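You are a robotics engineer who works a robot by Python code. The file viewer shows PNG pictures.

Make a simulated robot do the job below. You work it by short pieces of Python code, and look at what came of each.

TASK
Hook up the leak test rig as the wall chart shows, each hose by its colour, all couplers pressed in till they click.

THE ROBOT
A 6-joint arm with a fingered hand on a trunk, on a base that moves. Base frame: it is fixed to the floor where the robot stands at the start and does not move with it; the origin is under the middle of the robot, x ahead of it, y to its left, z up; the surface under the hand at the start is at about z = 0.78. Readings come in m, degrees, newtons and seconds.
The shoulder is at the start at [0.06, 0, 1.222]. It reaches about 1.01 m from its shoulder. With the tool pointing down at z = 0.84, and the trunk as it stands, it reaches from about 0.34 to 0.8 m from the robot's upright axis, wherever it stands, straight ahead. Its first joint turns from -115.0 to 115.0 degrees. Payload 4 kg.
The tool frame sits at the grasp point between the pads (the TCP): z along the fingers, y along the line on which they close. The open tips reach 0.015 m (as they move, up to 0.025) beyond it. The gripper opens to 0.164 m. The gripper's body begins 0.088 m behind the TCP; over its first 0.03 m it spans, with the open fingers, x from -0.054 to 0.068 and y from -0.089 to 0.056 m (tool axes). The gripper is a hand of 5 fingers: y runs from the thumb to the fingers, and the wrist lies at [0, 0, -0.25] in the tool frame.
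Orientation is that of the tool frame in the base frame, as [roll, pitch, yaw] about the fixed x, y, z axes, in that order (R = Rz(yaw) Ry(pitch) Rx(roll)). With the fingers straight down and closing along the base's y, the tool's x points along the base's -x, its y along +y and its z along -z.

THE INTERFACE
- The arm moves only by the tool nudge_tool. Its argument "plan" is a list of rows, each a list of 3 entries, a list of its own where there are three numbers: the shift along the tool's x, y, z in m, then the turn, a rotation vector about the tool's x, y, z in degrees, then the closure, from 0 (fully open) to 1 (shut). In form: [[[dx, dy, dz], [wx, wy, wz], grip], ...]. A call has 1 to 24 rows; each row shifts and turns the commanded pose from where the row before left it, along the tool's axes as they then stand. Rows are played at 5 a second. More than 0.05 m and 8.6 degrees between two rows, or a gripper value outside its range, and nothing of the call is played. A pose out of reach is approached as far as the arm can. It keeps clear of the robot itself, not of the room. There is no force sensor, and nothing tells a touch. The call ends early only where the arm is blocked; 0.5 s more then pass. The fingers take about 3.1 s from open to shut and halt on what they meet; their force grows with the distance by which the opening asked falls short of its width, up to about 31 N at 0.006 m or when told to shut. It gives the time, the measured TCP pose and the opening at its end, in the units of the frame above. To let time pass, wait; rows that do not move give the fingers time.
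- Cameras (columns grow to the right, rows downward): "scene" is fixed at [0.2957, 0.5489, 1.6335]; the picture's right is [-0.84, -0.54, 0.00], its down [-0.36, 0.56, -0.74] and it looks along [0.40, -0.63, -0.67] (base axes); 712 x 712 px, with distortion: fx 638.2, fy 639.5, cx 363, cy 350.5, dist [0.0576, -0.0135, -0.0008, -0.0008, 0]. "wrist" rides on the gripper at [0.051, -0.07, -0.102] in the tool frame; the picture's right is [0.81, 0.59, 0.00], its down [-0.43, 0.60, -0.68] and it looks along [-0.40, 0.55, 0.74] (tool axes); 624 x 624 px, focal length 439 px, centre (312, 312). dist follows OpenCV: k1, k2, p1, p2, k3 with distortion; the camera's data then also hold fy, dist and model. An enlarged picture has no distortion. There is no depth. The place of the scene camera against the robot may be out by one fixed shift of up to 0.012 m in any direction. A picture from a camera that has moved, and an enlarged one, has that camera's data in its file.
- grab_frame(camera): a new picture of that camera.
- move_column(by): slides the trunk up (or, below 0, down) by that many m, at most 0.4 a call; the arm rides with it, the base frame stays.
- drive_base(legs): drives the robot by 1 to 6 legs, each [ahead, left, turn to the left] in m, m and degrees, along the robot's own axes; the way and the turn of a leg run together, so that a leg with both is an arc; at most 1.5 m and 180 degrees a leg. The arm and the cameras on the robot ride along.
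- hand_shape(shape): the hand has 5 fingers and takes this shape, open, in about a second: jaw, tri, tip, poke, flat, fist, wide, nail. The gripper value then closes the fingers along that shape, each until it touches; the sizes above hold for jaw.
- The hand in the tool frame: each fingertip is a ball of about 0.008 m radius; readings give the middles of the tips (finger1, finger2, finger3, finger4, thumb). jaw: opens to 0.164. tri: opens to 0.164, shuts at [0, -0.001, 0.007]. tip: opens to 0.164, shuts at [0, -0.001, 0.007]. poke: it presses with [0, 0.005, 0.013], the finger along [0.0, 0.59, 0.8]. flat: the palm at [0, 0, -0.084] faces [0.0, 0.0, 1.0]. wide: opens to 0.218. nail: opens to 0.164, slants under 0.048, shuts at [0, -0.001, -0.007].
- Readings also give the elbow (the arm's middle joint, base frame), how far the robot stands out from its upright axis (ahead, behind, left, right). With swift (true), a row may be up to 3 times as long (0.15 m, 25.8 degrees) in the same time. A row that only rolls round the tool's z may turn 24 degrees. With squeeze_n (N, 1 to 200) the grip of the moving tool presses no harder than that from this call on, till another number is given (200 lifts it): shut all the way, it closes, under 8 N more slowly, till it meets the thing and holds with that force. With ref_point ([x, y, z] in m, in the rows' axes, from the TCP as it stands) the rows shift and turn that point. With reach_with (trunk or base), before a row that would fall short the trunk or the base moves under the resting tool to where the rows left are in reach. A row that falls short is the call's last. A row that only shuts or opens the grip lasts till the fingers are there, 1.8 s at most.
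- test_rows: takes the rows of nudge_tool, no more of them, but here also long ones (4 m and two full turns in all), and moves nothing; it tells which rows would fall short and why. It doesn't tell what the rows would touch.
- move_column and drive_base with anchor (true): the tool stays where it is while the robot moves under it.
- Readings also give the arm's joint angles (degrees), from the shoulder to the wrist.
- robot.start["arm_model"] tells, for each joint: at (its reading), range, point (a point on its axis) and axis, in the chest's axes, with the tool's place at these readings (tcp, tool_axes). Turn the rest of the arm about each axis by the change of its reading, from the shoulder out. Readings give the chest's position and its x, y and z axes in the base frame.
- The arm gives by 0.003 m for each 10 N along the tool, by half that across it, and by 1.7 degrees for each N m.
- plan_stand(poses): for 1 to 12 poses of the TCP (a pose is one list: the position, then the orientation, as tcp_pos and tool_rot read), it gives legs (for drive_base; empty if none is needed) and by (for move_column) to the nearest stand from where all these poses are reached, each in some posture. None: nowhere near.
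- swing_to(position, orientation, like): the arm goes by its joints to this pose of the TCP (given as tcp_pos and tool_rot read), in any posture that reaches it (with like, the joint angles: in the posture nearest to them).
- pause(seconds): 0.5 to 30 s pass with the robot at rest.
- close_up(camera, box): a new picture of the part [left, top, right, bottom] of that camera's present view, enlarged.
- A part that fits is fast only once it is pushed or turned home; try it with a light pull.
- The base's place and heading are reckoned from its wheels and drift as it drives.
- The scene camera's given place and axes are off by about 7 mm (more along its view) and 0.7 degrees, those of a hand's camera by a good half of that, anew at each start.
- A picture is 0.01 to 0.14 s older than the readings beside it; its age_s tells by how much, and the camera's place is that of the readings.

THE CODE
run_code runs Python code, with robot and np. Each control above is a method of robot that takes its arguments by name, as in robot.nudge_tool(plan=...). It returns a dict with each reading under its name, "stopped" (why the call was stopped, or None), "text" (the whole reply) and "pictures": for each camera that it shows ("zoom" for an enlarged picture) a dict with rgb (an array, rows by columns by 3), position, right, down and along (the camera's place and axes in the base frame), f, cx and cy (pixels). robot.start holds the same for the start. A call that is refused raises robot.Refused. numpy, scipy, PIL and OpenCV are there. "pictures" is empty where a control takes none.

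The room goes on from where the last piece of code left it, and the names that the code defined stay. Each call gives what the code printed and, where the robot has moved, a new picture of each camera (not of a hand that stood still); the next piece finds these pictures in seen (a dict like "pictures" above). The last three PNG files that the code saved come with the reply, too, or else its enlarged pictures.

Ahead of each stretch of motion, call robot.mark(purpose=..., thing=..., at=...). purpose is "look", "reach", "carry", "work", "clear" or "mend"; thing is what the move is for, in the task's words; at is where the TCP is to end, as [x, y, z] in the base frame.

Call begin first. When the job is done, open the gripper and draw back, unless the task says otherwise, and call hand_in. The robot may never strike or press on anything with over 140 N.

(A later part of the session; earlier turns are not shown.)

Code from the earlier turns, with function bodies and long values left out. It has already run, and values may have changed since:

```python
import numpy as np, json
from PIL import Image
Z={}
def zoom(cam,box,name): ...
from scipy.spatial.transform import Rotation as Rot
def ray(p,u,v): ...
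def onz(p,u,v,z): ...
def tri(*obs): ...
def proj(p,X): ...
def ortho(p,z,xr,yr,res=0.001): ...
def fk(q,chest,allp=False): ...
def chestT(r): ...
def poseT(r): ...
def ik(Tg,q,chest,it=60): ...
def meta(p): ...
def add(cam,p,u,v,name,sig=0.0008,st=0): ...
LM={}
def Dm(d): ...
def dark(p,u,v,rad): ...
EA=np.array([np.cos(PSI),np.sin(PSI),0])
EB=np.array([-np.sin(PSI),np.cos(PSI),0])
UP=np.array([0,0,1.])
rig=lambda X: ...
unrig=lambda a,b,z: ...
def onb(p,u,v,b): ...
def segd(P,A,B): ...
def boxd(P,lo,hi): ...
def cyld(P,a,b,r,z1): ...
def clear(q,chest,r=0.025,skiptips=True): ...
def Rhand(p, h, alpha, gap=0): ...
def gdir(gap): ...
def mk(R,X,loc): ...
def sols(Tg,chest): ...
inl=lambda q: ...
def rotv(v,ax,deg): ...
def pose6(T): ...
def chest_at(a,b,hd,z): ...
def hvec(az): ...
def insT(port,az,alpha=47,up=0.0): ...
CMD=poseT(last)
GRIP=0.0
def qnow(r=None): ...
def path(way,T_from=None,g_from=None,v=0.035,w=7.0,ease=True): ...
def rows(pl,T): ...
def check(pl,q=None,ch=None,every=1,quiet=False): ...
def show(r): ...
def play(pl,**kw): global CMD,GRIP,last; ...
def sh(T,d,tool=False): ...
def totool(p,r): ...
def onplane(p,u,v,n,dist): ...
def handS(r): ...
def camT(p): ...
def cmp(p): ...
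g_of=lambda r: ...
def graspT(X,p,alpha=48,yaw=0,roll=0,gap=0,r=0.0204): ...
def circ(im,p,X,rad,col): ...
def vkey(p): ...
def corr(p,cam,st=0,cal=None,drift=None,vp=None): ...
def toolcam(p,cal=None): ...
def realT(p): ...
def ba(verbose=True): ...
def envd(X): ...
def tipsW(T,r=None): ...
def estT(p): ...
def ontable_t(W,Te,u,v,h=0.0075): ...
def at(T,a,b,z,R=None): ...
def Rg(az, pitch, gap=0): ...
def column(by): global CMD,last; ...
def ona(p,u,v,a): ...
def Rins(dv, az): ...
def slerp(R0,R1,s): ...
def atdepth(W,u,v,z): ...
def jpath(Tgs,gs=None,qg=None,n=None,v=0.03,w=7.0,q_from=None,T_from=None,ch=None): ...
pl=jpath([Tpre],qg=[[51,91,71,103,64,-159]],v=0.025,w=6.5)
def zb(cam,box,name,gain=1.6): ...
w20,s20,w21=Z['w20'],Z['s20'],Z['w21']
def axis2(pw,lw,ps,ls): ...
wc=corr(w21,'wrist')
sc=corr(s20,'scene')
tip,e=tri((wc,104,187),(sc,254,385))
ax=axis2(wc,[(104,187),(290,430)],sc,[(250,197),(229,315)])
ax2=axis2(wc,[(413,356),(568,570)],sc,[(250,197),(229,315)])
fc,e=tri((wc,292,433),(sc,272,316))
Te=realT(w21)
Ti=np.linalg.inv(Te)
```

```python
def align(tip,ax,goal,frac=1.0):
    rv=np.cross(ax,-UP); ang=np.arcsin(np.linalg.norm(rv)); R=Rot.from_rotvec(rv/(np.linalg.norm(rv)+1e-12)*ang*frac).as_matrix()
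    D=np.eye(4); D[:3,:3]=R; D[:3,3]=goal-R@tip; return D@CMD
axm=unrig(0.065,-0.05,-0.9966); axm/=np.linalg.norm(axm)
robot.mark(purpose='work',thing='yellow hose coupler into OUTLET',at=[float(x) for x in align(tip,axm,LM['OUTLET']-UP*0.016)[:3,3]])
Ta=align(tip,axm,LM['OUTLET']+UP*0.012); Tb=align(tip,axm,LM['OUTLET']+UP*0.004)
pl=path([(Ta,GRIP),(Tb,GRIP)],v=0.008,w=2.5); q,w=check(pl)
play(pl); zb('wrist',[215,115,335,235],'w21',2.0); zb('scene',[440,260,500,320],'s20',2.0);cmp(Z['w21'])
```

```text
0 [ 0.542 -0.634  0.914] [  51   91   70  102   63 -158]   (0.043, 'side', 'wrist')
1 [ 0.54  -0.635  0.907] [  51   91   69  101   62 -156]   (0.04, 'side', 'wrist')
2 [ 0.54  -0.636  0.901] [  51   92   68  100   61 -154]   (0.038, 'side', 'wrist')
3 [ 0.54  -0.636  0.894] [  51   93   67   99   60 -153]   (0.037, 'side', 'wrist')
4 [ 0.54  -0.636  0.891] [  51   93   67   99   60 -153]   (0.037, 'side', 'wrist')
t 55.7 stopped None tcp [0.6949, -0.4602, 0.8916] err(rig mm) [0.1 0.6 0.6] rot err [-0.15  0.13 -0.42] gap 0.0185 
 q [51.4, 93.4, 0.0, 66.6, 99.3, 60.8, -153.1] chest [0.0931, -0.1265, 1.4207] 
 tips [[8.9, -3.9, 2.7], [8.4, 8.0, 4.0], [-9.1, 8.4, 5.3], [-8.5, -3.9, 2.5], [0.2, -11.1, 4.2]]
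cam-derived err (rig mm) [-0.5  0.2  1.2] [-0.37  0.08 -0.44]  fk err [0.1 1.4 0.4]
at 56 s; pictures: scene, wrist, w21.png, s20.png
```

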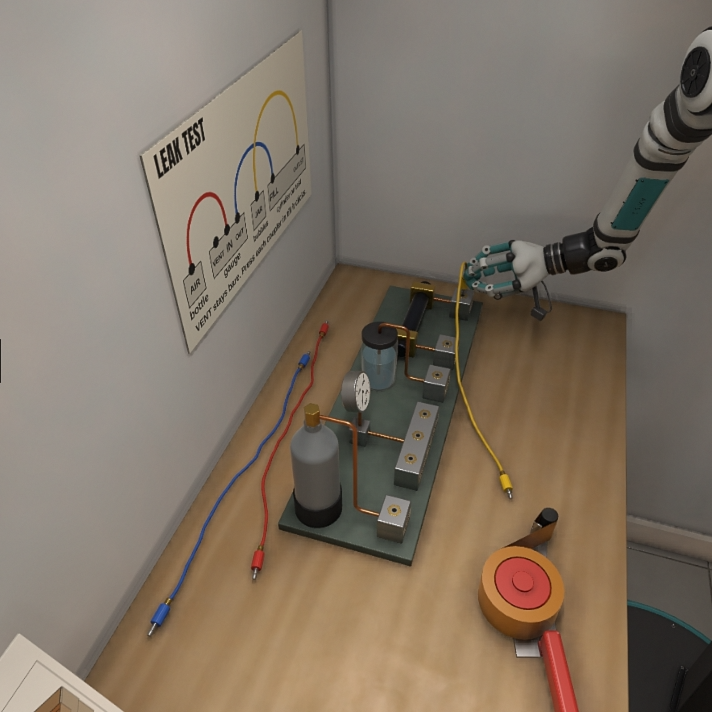

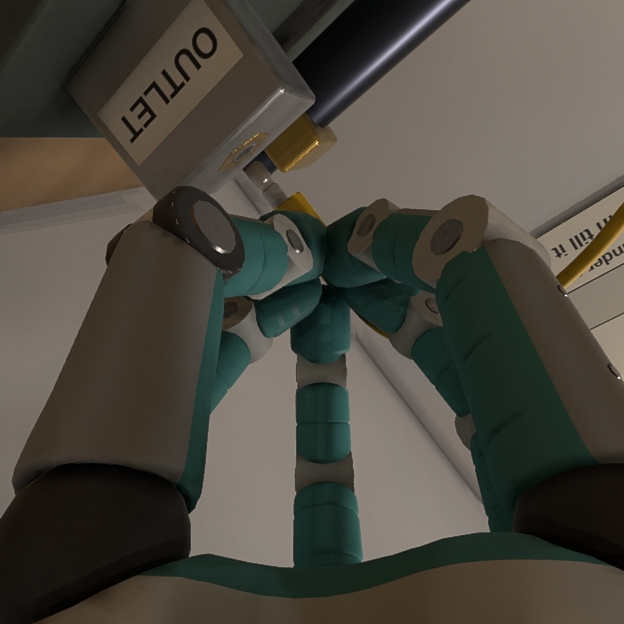

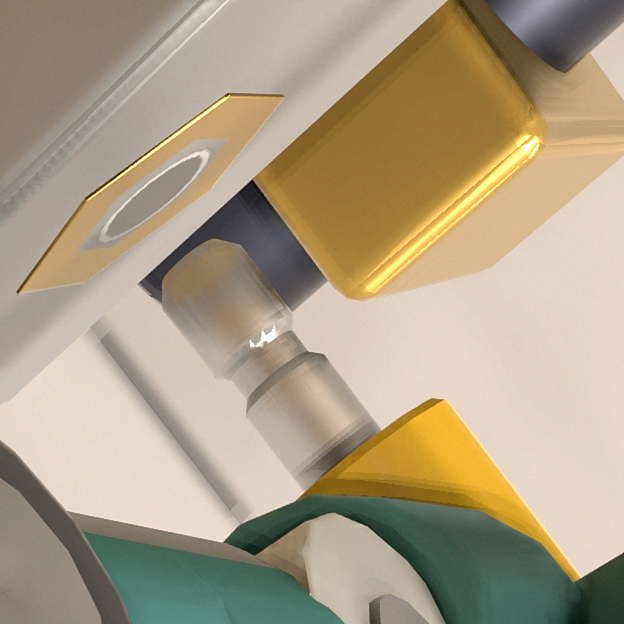

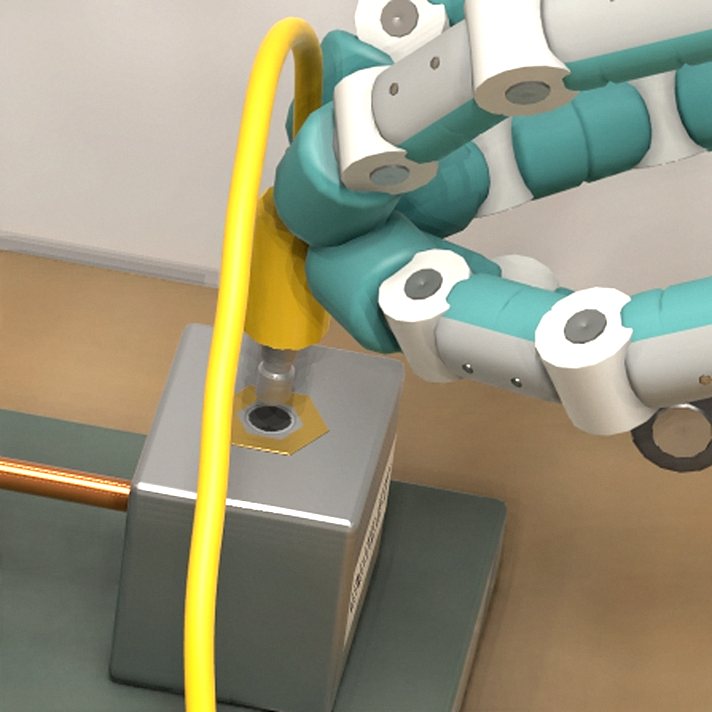

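```python
wc=corr(Z['w21'],'wrist'); sc=corr(Z['s20'],'scene')
hole,e=tri((wc,156,196),(sc,269.5,418)); tip,e2=tri((wc,192,259),(sc,273,390))
print(rig(hole),e,rig(tip),e2,rig(tip-hole)*1000)
ax=axis2(wc,[(192,259),(346,460)],sc,[(276,345),(273,390)]); print(rig(ax))
fc,e=tri((wc,347,461),(sc,283,320)); print(rig((tip-fc)/np.linalg.norm(tip-fc)),np.linalg.norm(tip-fc))
```

```text
[ 0.5558 -0.6367  0.8431] [0.0005, 0.0005] [ 0.556  -0.6376  0.8478] [0.0001, 0.0001] [ 0.1702 -0.9681  4.6969]
[-0.051   0.0035 -0.9987]
[ 0.0152 -0.0269 -0.9995] 0.015627636012776846
at 56 s; pictures: none, as the robot has not moved
```

```python
T1=sh(CMD,EB*0.0008-EA*0.0002-UP*0.002)
play([(T1,GRIP)]+[(sh(T1,-UP*d),GRIP) for d in (0.003,0.006,0.009,0.012)])
zb('wrist',[215,115,335,235],'w21',2.0); zb('scene',[440,260,500,320],'s20',2.0);cmp(Z['w21'])
```

```text
t 57.0 stopped None tcp [0.694, -0.4607, 0.8778] err(rig mm) [-0.7 -0.4  0.8] rot err [-0.44  0.22 -0.46] gap 0.0185 
 q [51.4, 95.8, 0.0, 63.9, 99.2, 60.9, -152.8] chest [0.0927, -0.1263, 1.4207] 
 tips [[8.6, -3.3, 2.8], [8.0, 9.1, 4.5], [-8.8, 10.3, 5.2], [-8.4, -2.5, 2.5], [0.2, -11.1, 4.2]]
cam-derived err (rig mm) [0.3 0.2 1.2] [-0.41  0.11 -0.38]  fk err [0.  1.7 1.5]
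at 57 s; pictures: scene, wrist, w21.png, s20.png
```

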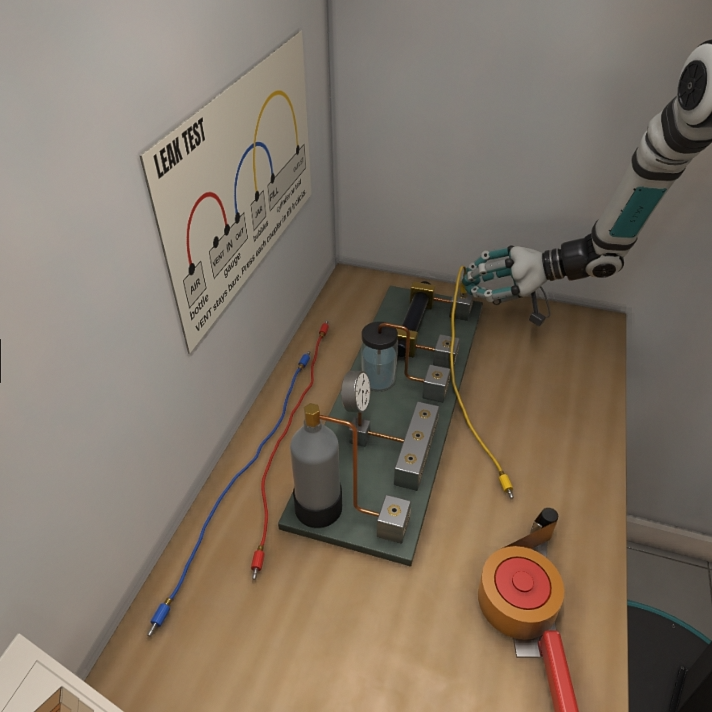

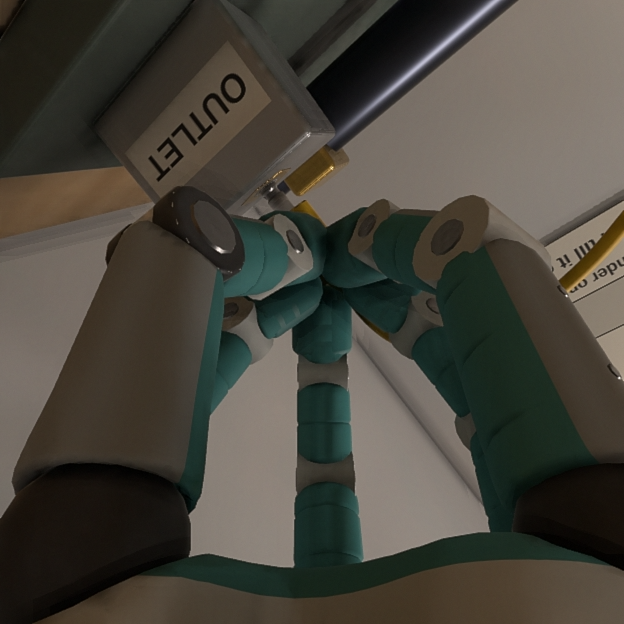

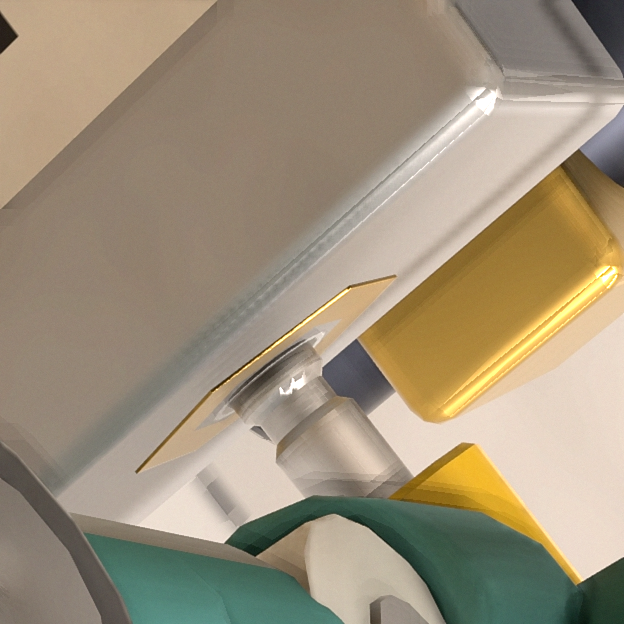

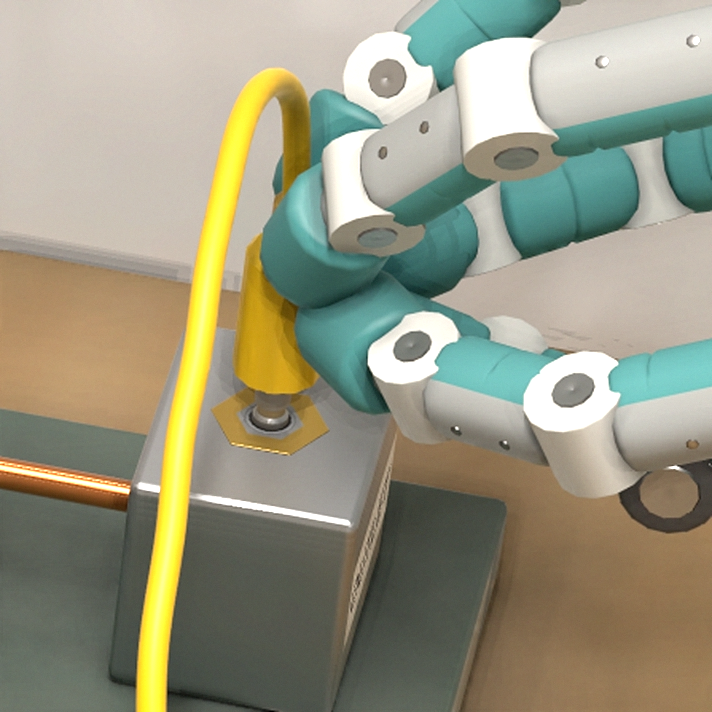

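```python
T1=CMD.copy()
play([(sh(T1,-UP*d),GRIP) for d in (0.002,0.004,0.006,0.008)])
zb('wrist',[215,135,355,275],'w21',2.0); zb('scene',[440,260,500,320],'s20',2.0);cmp(Z['w21'])
```

```text
t 58.4 stopped None tcp [0.6933, -0.4593, 0.8718] err(rig mm) [-1.   1.1  2.8] rot err [-0.55  0.13 -0.42] gap 0.0184 
 q [51.5, 97.1, 0.0, 62.2, 99.0, 61.0, -152.5] chest [0.0917, -0.1273, 1.4205] 
 tips [[8.6, -3.3, 2.8], [9.1, 9.1, 6.2], [-9.4, 11.1, 5.4], [-8.4, -2.5, 2.5], [0.2, -11.1, 4.2]]
cam-derived err (rig mm) [-1.4  1.   2.9] [-0.6   0.03 -0.53]  fk err [-1.4 -0.3  3.5]
at 58 s; pictures: scene, wrist, w21.png, s20.png
```

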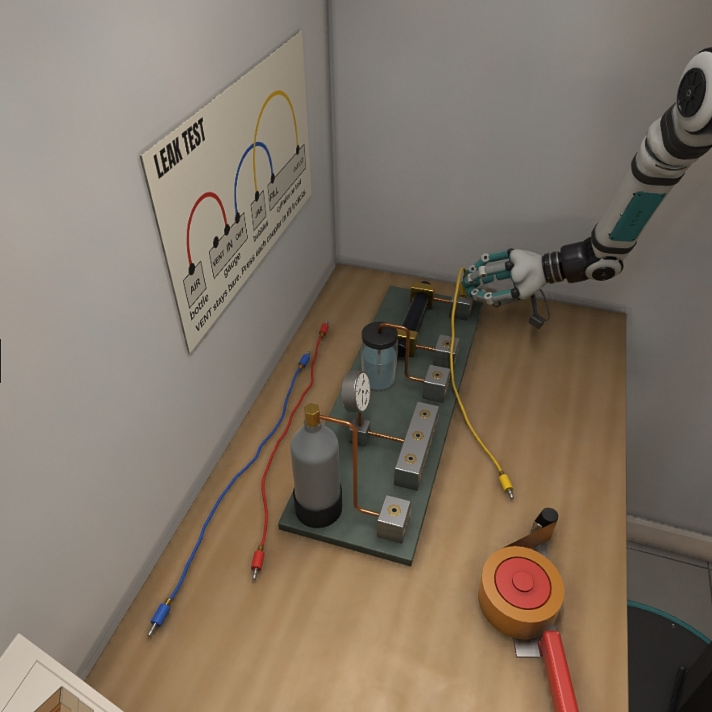

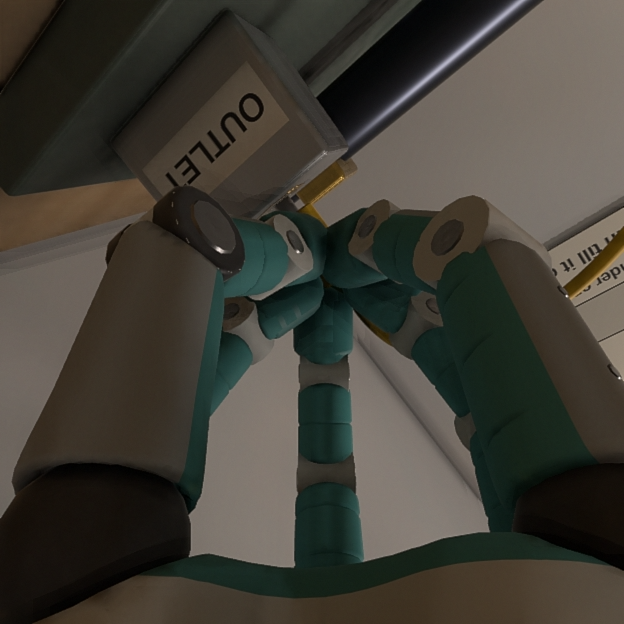

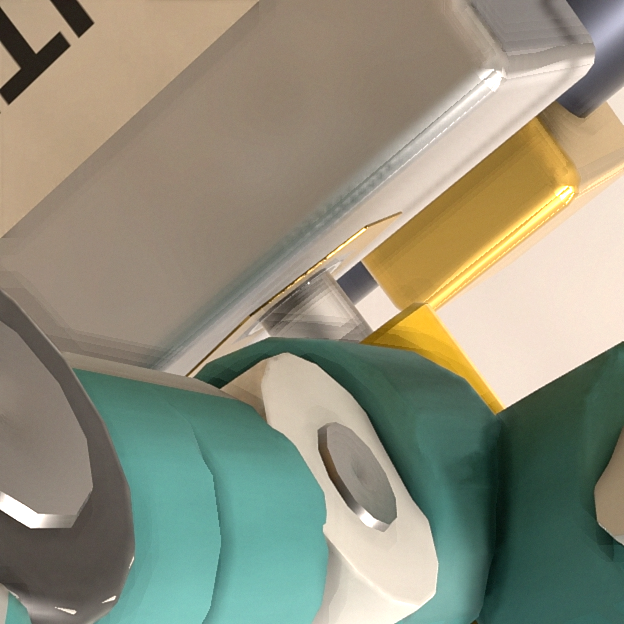

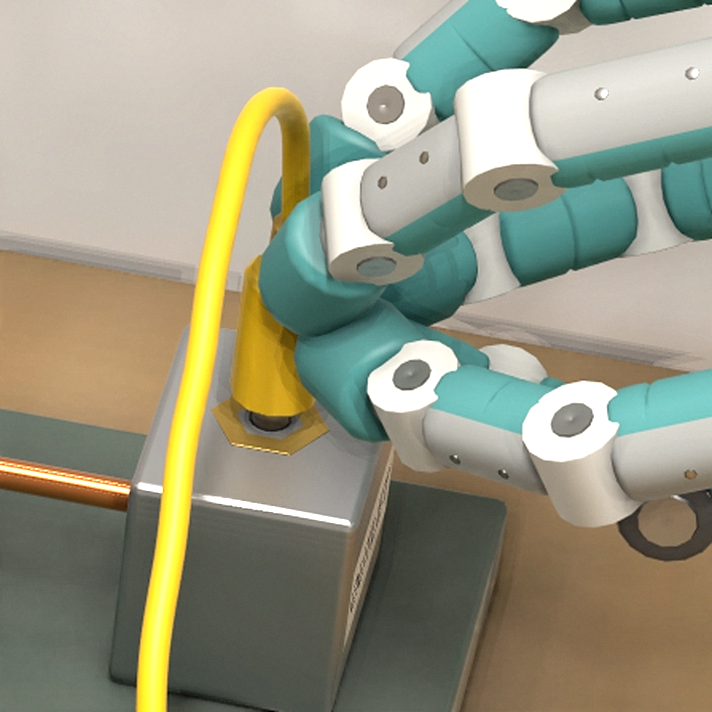

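```python
T1=CMD.copy()
play([(sh(T1,-UP*d+EA*d*0.1),GRIP) for d in (0.002,0.004,0.006,0.008)])
zb('wrist',[215,135,355,275],'w21',2.0); zb('scene',[440,260,500,320],'s20',2.0);cmp(Z['w21'])
```

```text
t 59.5 stopped None tcp [0.6955, -0.461, 0.8687] err(rig mm) [-0.2 -1.1  7.7] rot err [-0.74  0.26 -0.37] gap 0.0184 
 q [51.5, 98.4, 0.0, 60.2, 98.6, 61.0, -151.6] chest [0.0899, -0.1266, 1.4205] 
 tips [[8.9, -1.9, 2.1], [10.0, 10.0, 4.8], [-7.3, 13.3, 5.8], [-8.9, -1.4, 2.2], [0.4, -12.2, 2.4]]
cam-derived err (rig mm) [-0.7  0.2  7.1] [-0.79  0.18 -0.44]  fk err [-2.1 -1.6  7. ]
at 60 s; pictures: scene, wrist, w21.png, s20.png
```

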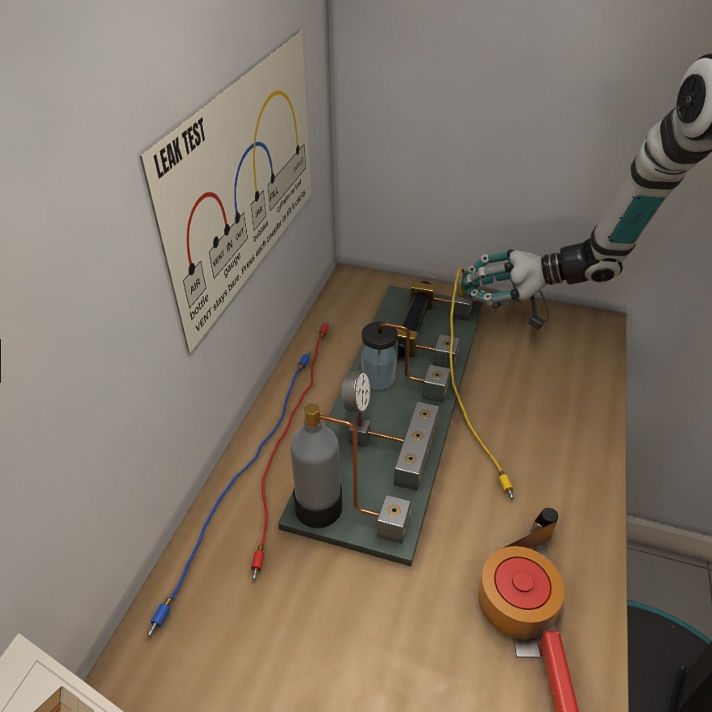

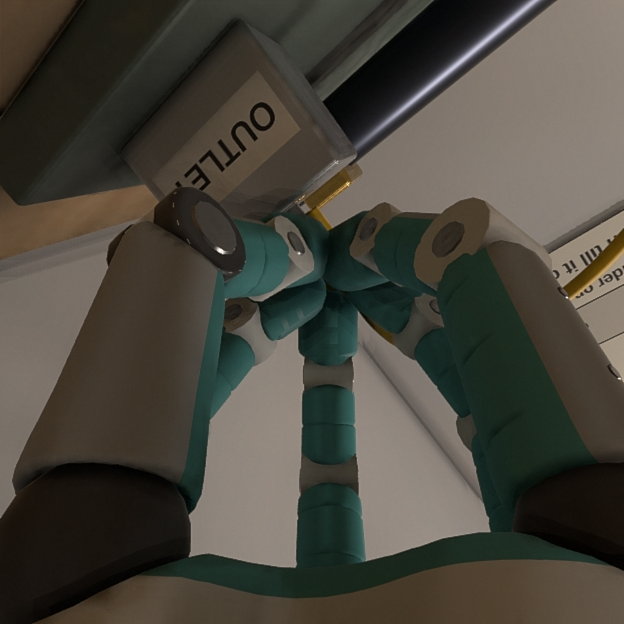

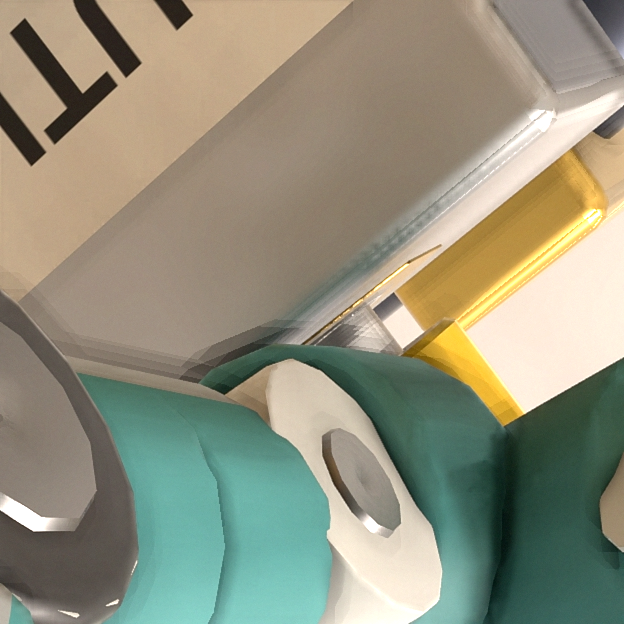

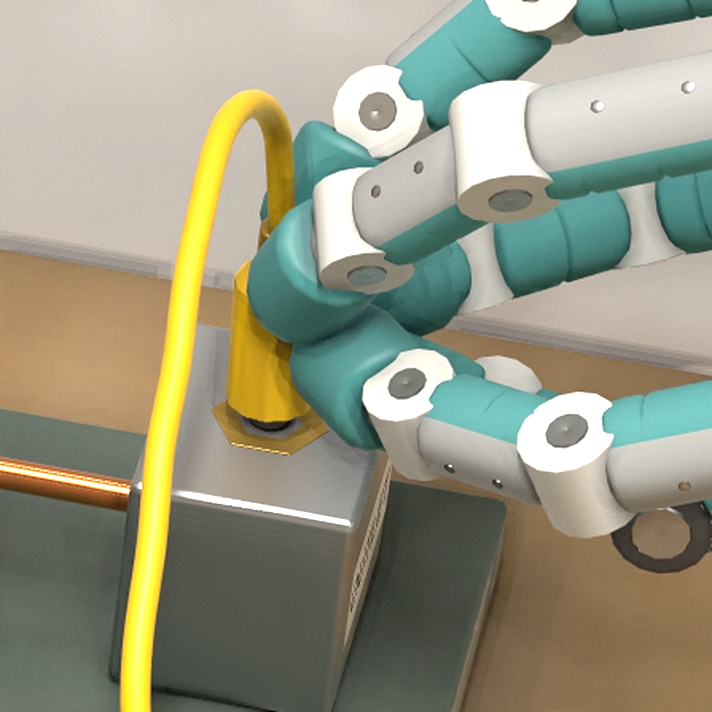

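```python
def about(T,X,axis,deg):
    R=Rot.from_rotvec(np.array(axis)*np.radians(deg)).as_matrix(); D=np.eye(4);D[:3,:3]=R;D[:3,3]=X-R@X; return D@T
T0_=sh(CMD,UP*0.004-EA*0.001)
piv=T0_[:3,:3]@np.array([0,0.011,0.006])+T0_[:3,3]
axp=np.cross(hvec(-2),UP)   # raises the wrist
T1=sh(about(T0_,piv,axp,18),-EA*0.001)
print('wrist z',(T0_[:3,3]-0.25*T0_[:3,2])[2],(T1[:3,3]-0.25*T1[:3,2])[2])
pl=[(T0_,GRIP)]+[(sh(about(T0_,piv,axp,18*s),-EA*0.001*s),GRIP) for s in (0.2,0.45,0.75,1.0)]
q,w=check(pl)
play(pl)
zb('wrist',[215,135,355,275],'w21',2.0); zb('scene',[440,260,500,320],'s20',2.0);cmp(Z['w21'])
```

```text
wrist z 0.9685803049774617 1.037269764036271
0 [ 0.539 -0.635  0.865] [  51   98   61   99   60 -151]   (0.034, 'board', 'f')
1 [ 0.539 -0.635  0.866] [  51   96   63   98   57 -151]   (0.036, 'board', 'f')
2 [ 0.538 -0.635  0.867] [  50   93   66   96   52 -149]   (0.039, 'side', 'wrist')
3 [ 0.537 -0.635  0.868] [  48   90   69   94   47 -147]   (0.039, 'side', 'wrist')
4 [ 0.536 -0.635  0.868] [  47   87   71   91   43 -143]   (0.04, 'side', 'wrist')
t 61.0 stopped None tcp [0.6911, -0.4623, 0.8744] err(rig mm) [-0.9 -1.1  5.9] rot err [-0.83 -0.11 -0.13] gap 0.0194 
 q [47.6, 86.8, 0.0, 71.6, 92.4, 43.5, -144.9] chest [0.0914, -0.1271, 1.4205] 
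 tips [[9.4, -2.6, 4.0], [9.8, 11.3, 6.2], [-7.3, 13.3, 5.8], [-10.2, -3.4, 2.8], [0.4, -12.8, 4.6]]
cam-derived err (rig mm) [0.5 0.5 4. ] [-0.96 -0.13 -0.11]  fk err [-1.1 -1.5  5.4]
at 61 s; pictures: scene, wrist, w21.png, s20.png
```

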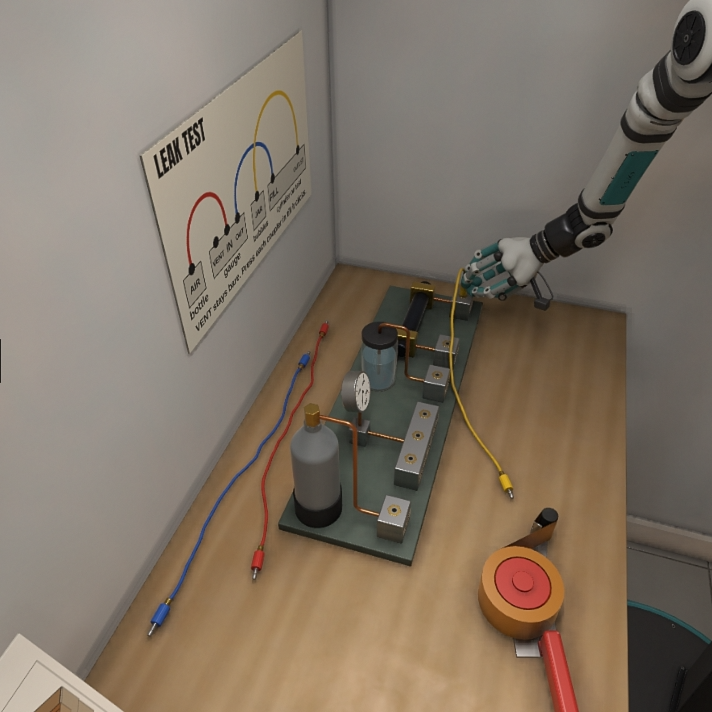

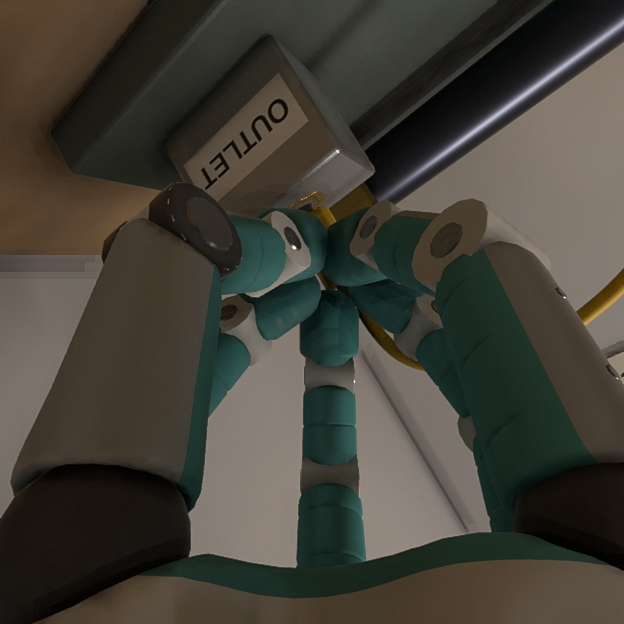

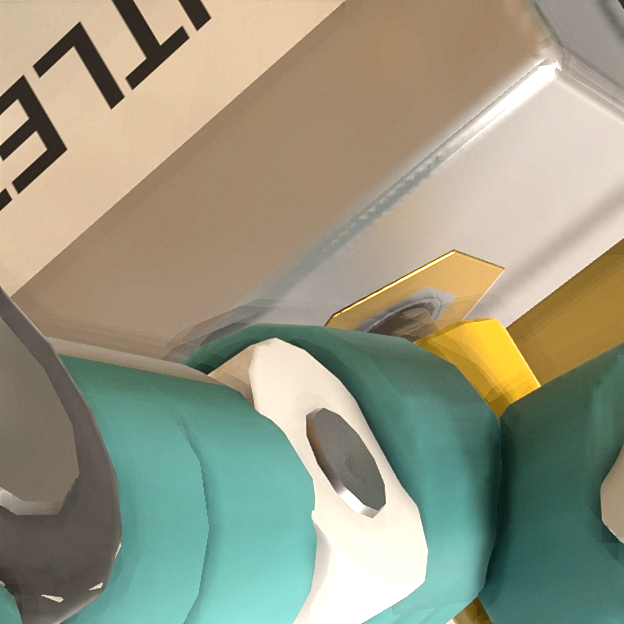

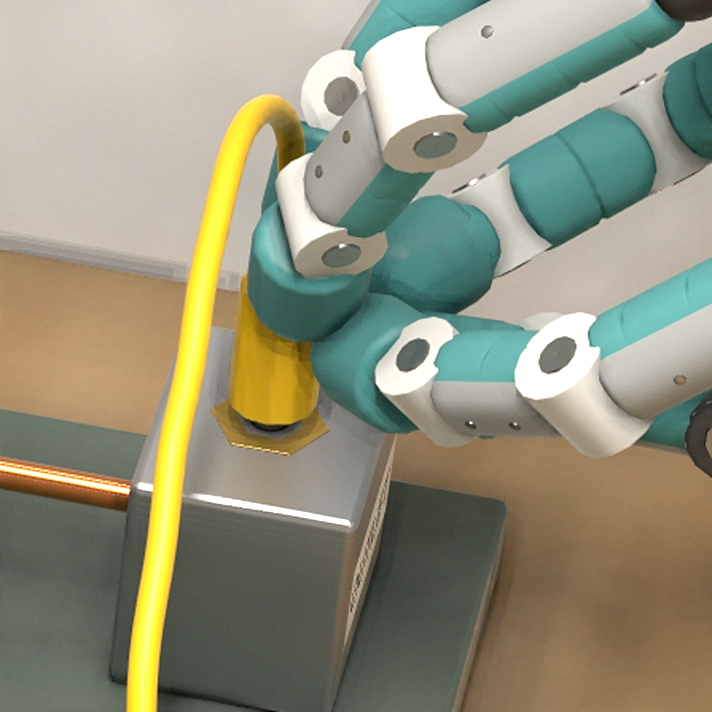

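```python
T1=CMD.copy()
play([(sh(T1,-UP*d),GRIP) for d in (0.0015,0.003,0.005)])
zb('wrist',[215,135,355,275],'w21',2.0); zb('scene',[440,260,500,320],'s20',2.0);cmp(Z['w21'])
```

```text
t 62.0 stopped None tcp [0.6931, -0.4604, 0.8694] err(rig mm) [1.5 0.2 5.9] rot err [-1.12  0.03 -0.12] gap 0.0183 
 q [47.6, 87.6, 0.0, 70.8, 92.4, 43.7, -144.8] chest [0.091, -0.1258, 1.4221] 
 tips [[9.8, -2.8, 2.7], [10.0, 11.9, 5.8], [-8.2, 13.9, 5.4], [-10.2, -3.4, 2.8], [0.4, -12.8, 4.6]]
cam-derived err (rig mm) [ 0.2 -0.8  6.8] [-1.19 -0.22 -0.15]  fk err [-0.5  0.6  7.9]
at 62 s; pictures: scene, wrist, w21.png, s20.png
```

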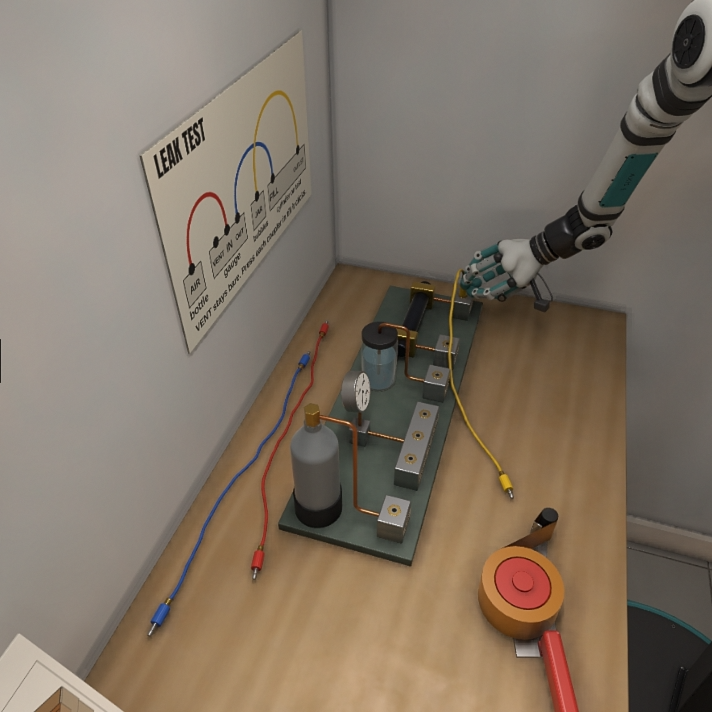

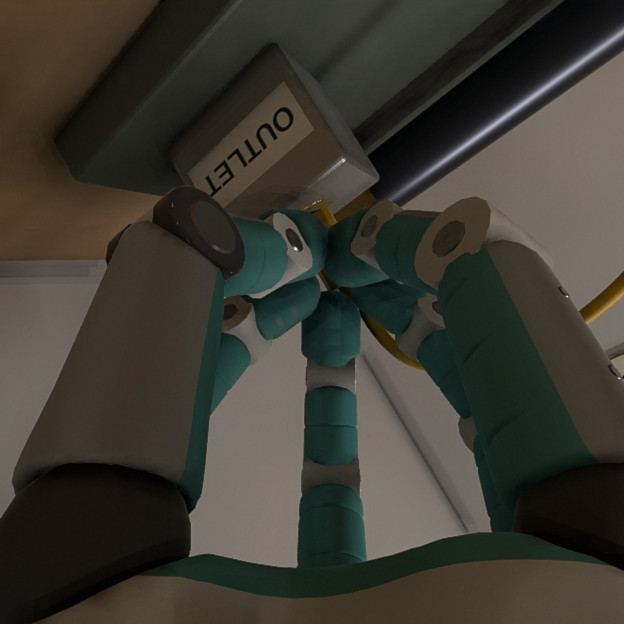

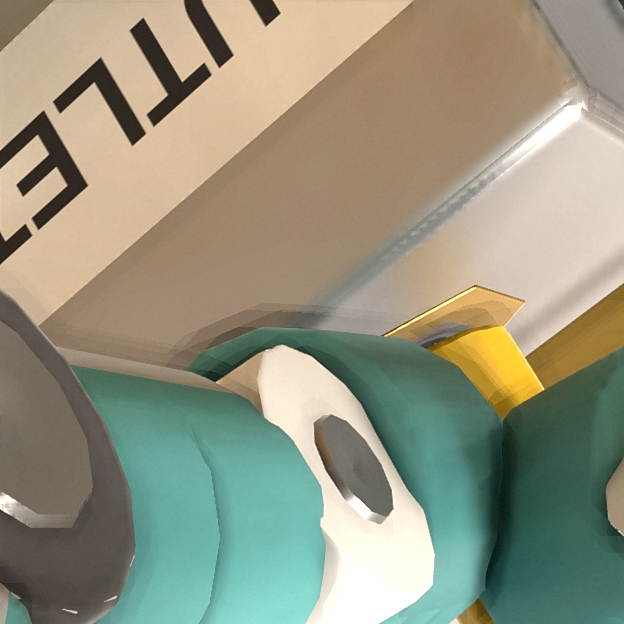

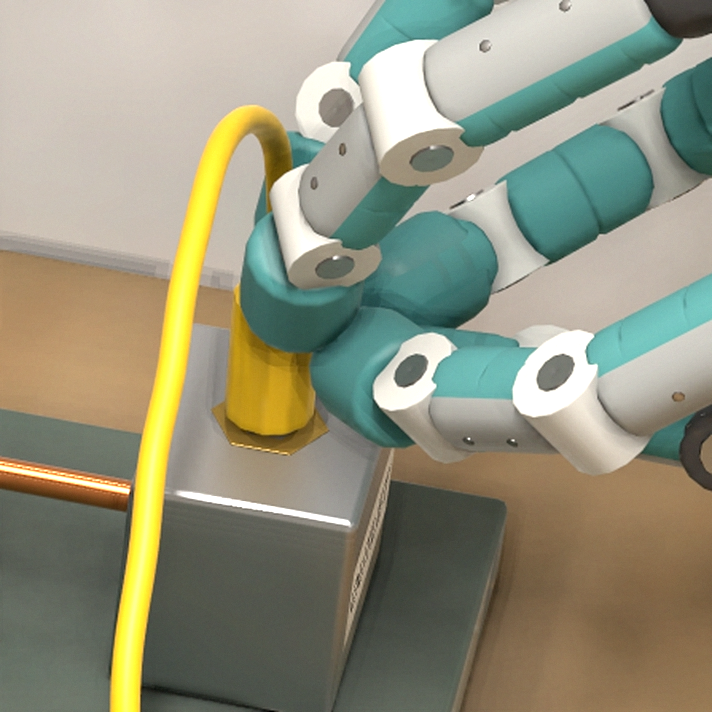

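```python
def gap_scene(p,port,vedge):
    sc=corr(p,'scene'); H=LM[port]; out=[]
    for h in (0,0.005):
        out.append(max(proj(sc,H+UP*h+0.0075*np.array([np.cos(a),np.sin(a),0]))[1] for a in np.linspace(0,6.283,60)))
    return (vedge-out[0])/(out[1]-out[0])*5, proj(sc,H)
print(gap_scene(Z['s20'],'OUTLET',435-2))
T1=CMD.copy()
play([(sh(T1,-UP*d-EA*d*0.15),GRIP) for d in (0.0015,0.003,0.0045)])
zb('wrist',[270,160,360,250],'w21',2.0); zb('scene',[440,260,500,320],'s20',2.0);cmp(Z['w21'])
```

```text
(np.float64(1.780486560722476), array([269.3087, 415.476 ]))
t 62.7 stopped None tcp [0.6907, -0.4621, 0.868] err(rig mm) [-0.6 -0.8  9. ] rot err [-1.31  0.04 -0.26] gap 0.0183 
 q [47.8, 88.1, 0.0, 70.2, 92.1, 43.9, -144.8] chest [0.0905, -0.1254, 1.4223] 
 tips [[9.8, -2.8, 2.7], [10.0, 13.1, 5.7], [-8.1, 14.4, 5.0], [-10.2, -3.4, 2.8], [0.4, -12.8, 4.6]]
cam-derived err (rig mm) [-1.5 -1.2  8.4] [-1.36 -0.15 -0.19]  fk err [-1.2  0.  10.5]
at 63 s; pictures: scene, wrist, w21.png, s20.png
```

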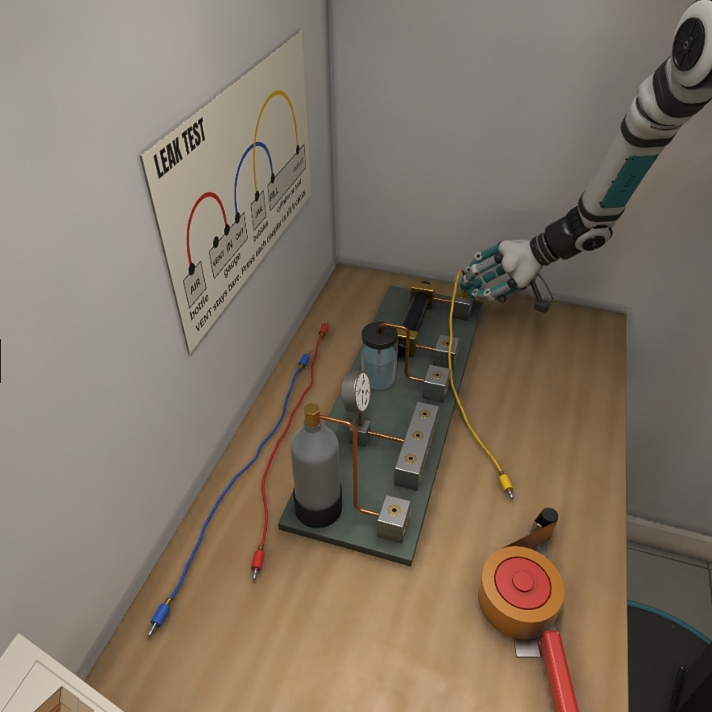

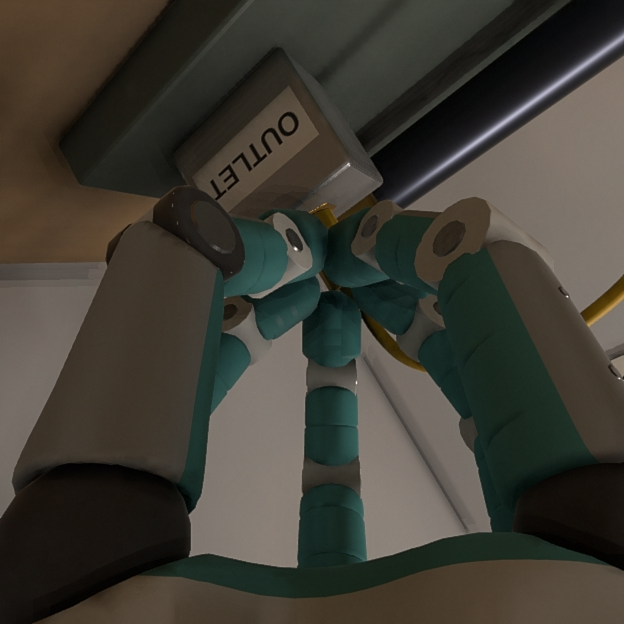

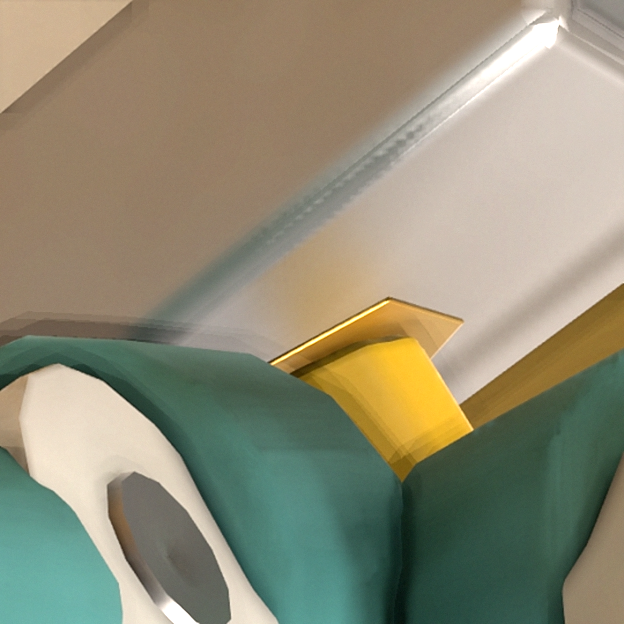

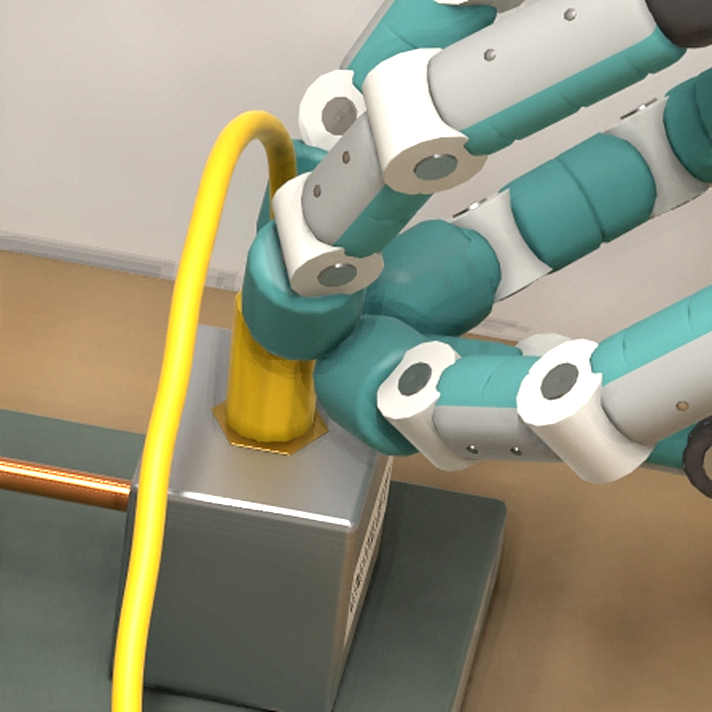

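```python
T1=CMD.copy()
play([(sh(T1,-UP*0.002),GRIP)]); zb('scene',[440,260,500,320],'s21',2.0)
play([(sh(T1,UP*d),GRIP) for d in (0.003,0.008,0.012,0.015)])
zb('wrist',[270,160,360,250],'w21',2.0); zb('scene',[440,260,500,320],'s20',2.0);cmp(Z['w21'])
```

```text
t 63.2 stopped None tcp [0.6902, -0.4632, 0.867] err(rig mm) [-1.4 -1.7 10. ] rot err [-1.5   0.25 -0.32] gap 0.0184 
 q [47.9, 88.5, 0.0, 69.7, 92.0, 44.2, -144.8] chest [0.0883, -0.1259, 1.4196] 
 tips [[9.8, -2.8, 2.7], [11.4, 14.2, 5.1], [-8.3, 16.3, 7.4], [-10.2, -3.4, 2.8], [0.4, -12.8, 4.6]]
t 64.5 stopped None tcp [0.6897, -0.4604, 0.8748] err(rig mm) [-1.1  1.1  0.8] rot err [-0.33  0.09  0.1 ] gap 0.0177 
 q [47.5, 86.3, 0.0, 72.2, 91.9, 43.1, -144.4] chest [0.0925, -0.1276, 1.4209] 
 tips [[9.1, -2.2, 1.9], [8.2, 8.8, 4.7], [-8.2, 8.9, 4.1], [-8.9, -3.3, 3.4], [0.4, -12.8, 4.6]]
cam-derived err (rig mm) [-1.4 -0.3 -0. ] [-0.28 -0.06  0.08]  fk err [-0.7 -0.2  0.8]
at 65 s; pictures: scene, wrist, s21.png, w21.png, s20.png
```

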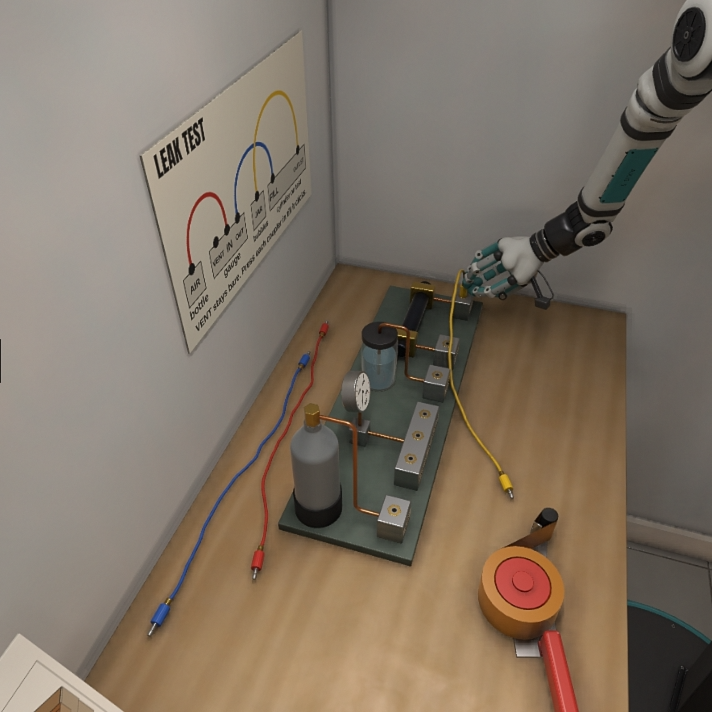

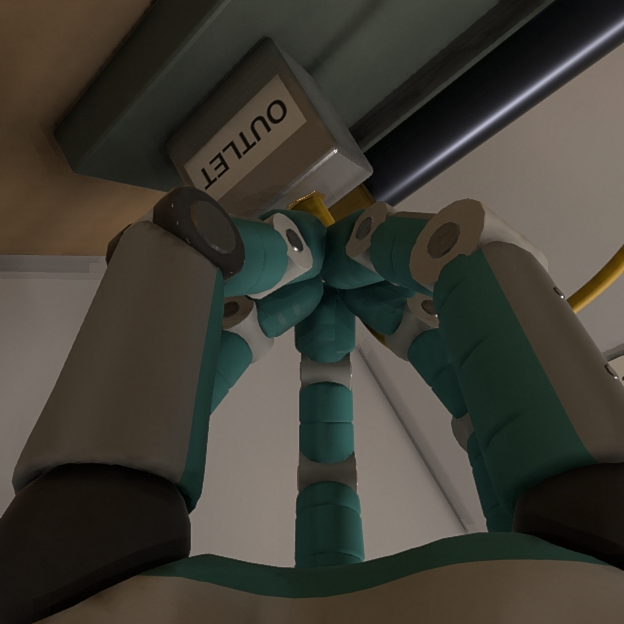

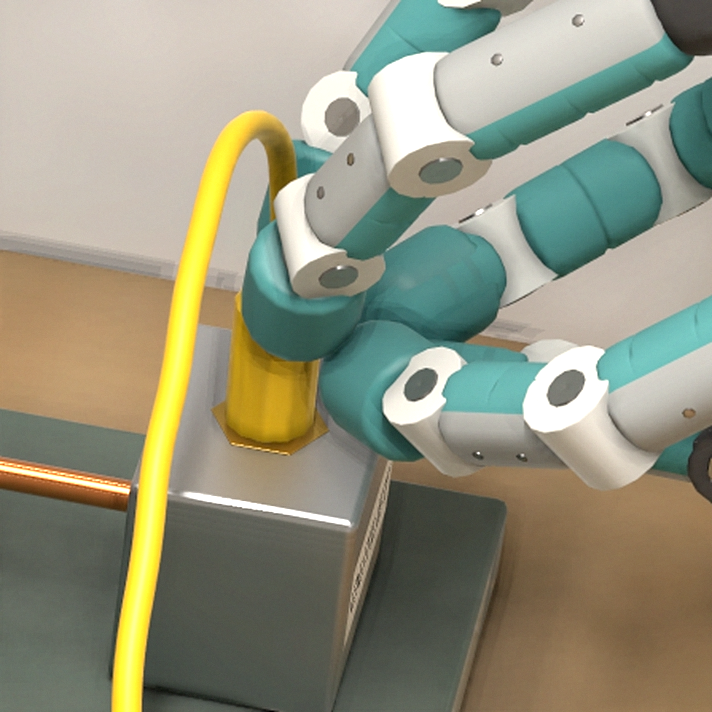

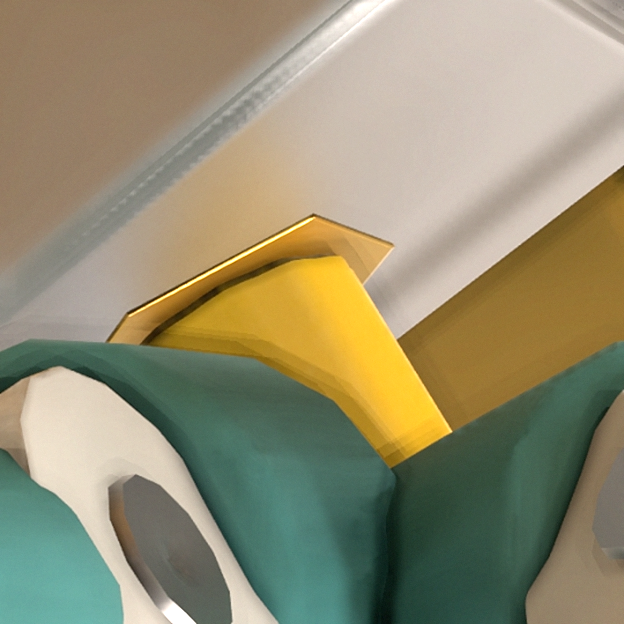

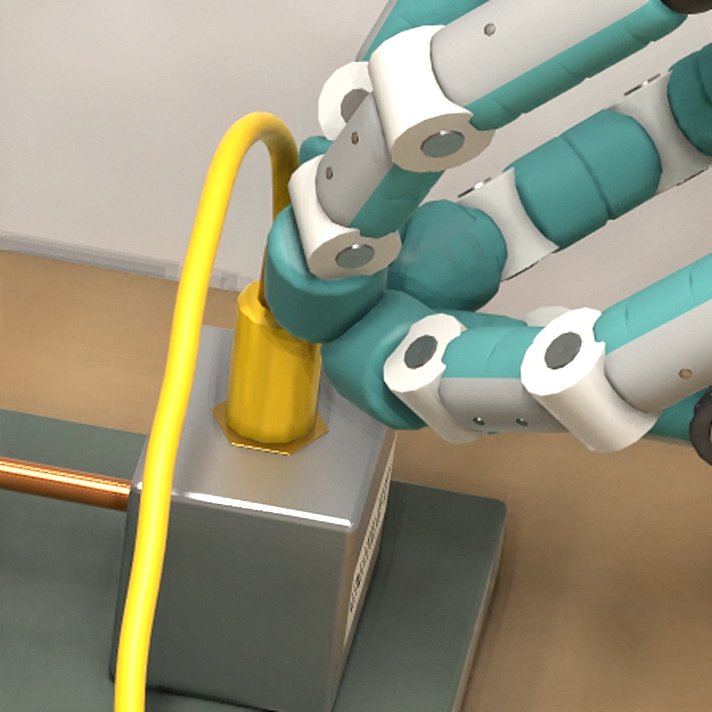

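```python
p=zb('scene',[460,440,580,560],'s22',1.3)
```

```text
at 65 s; pictures: s22.png
```

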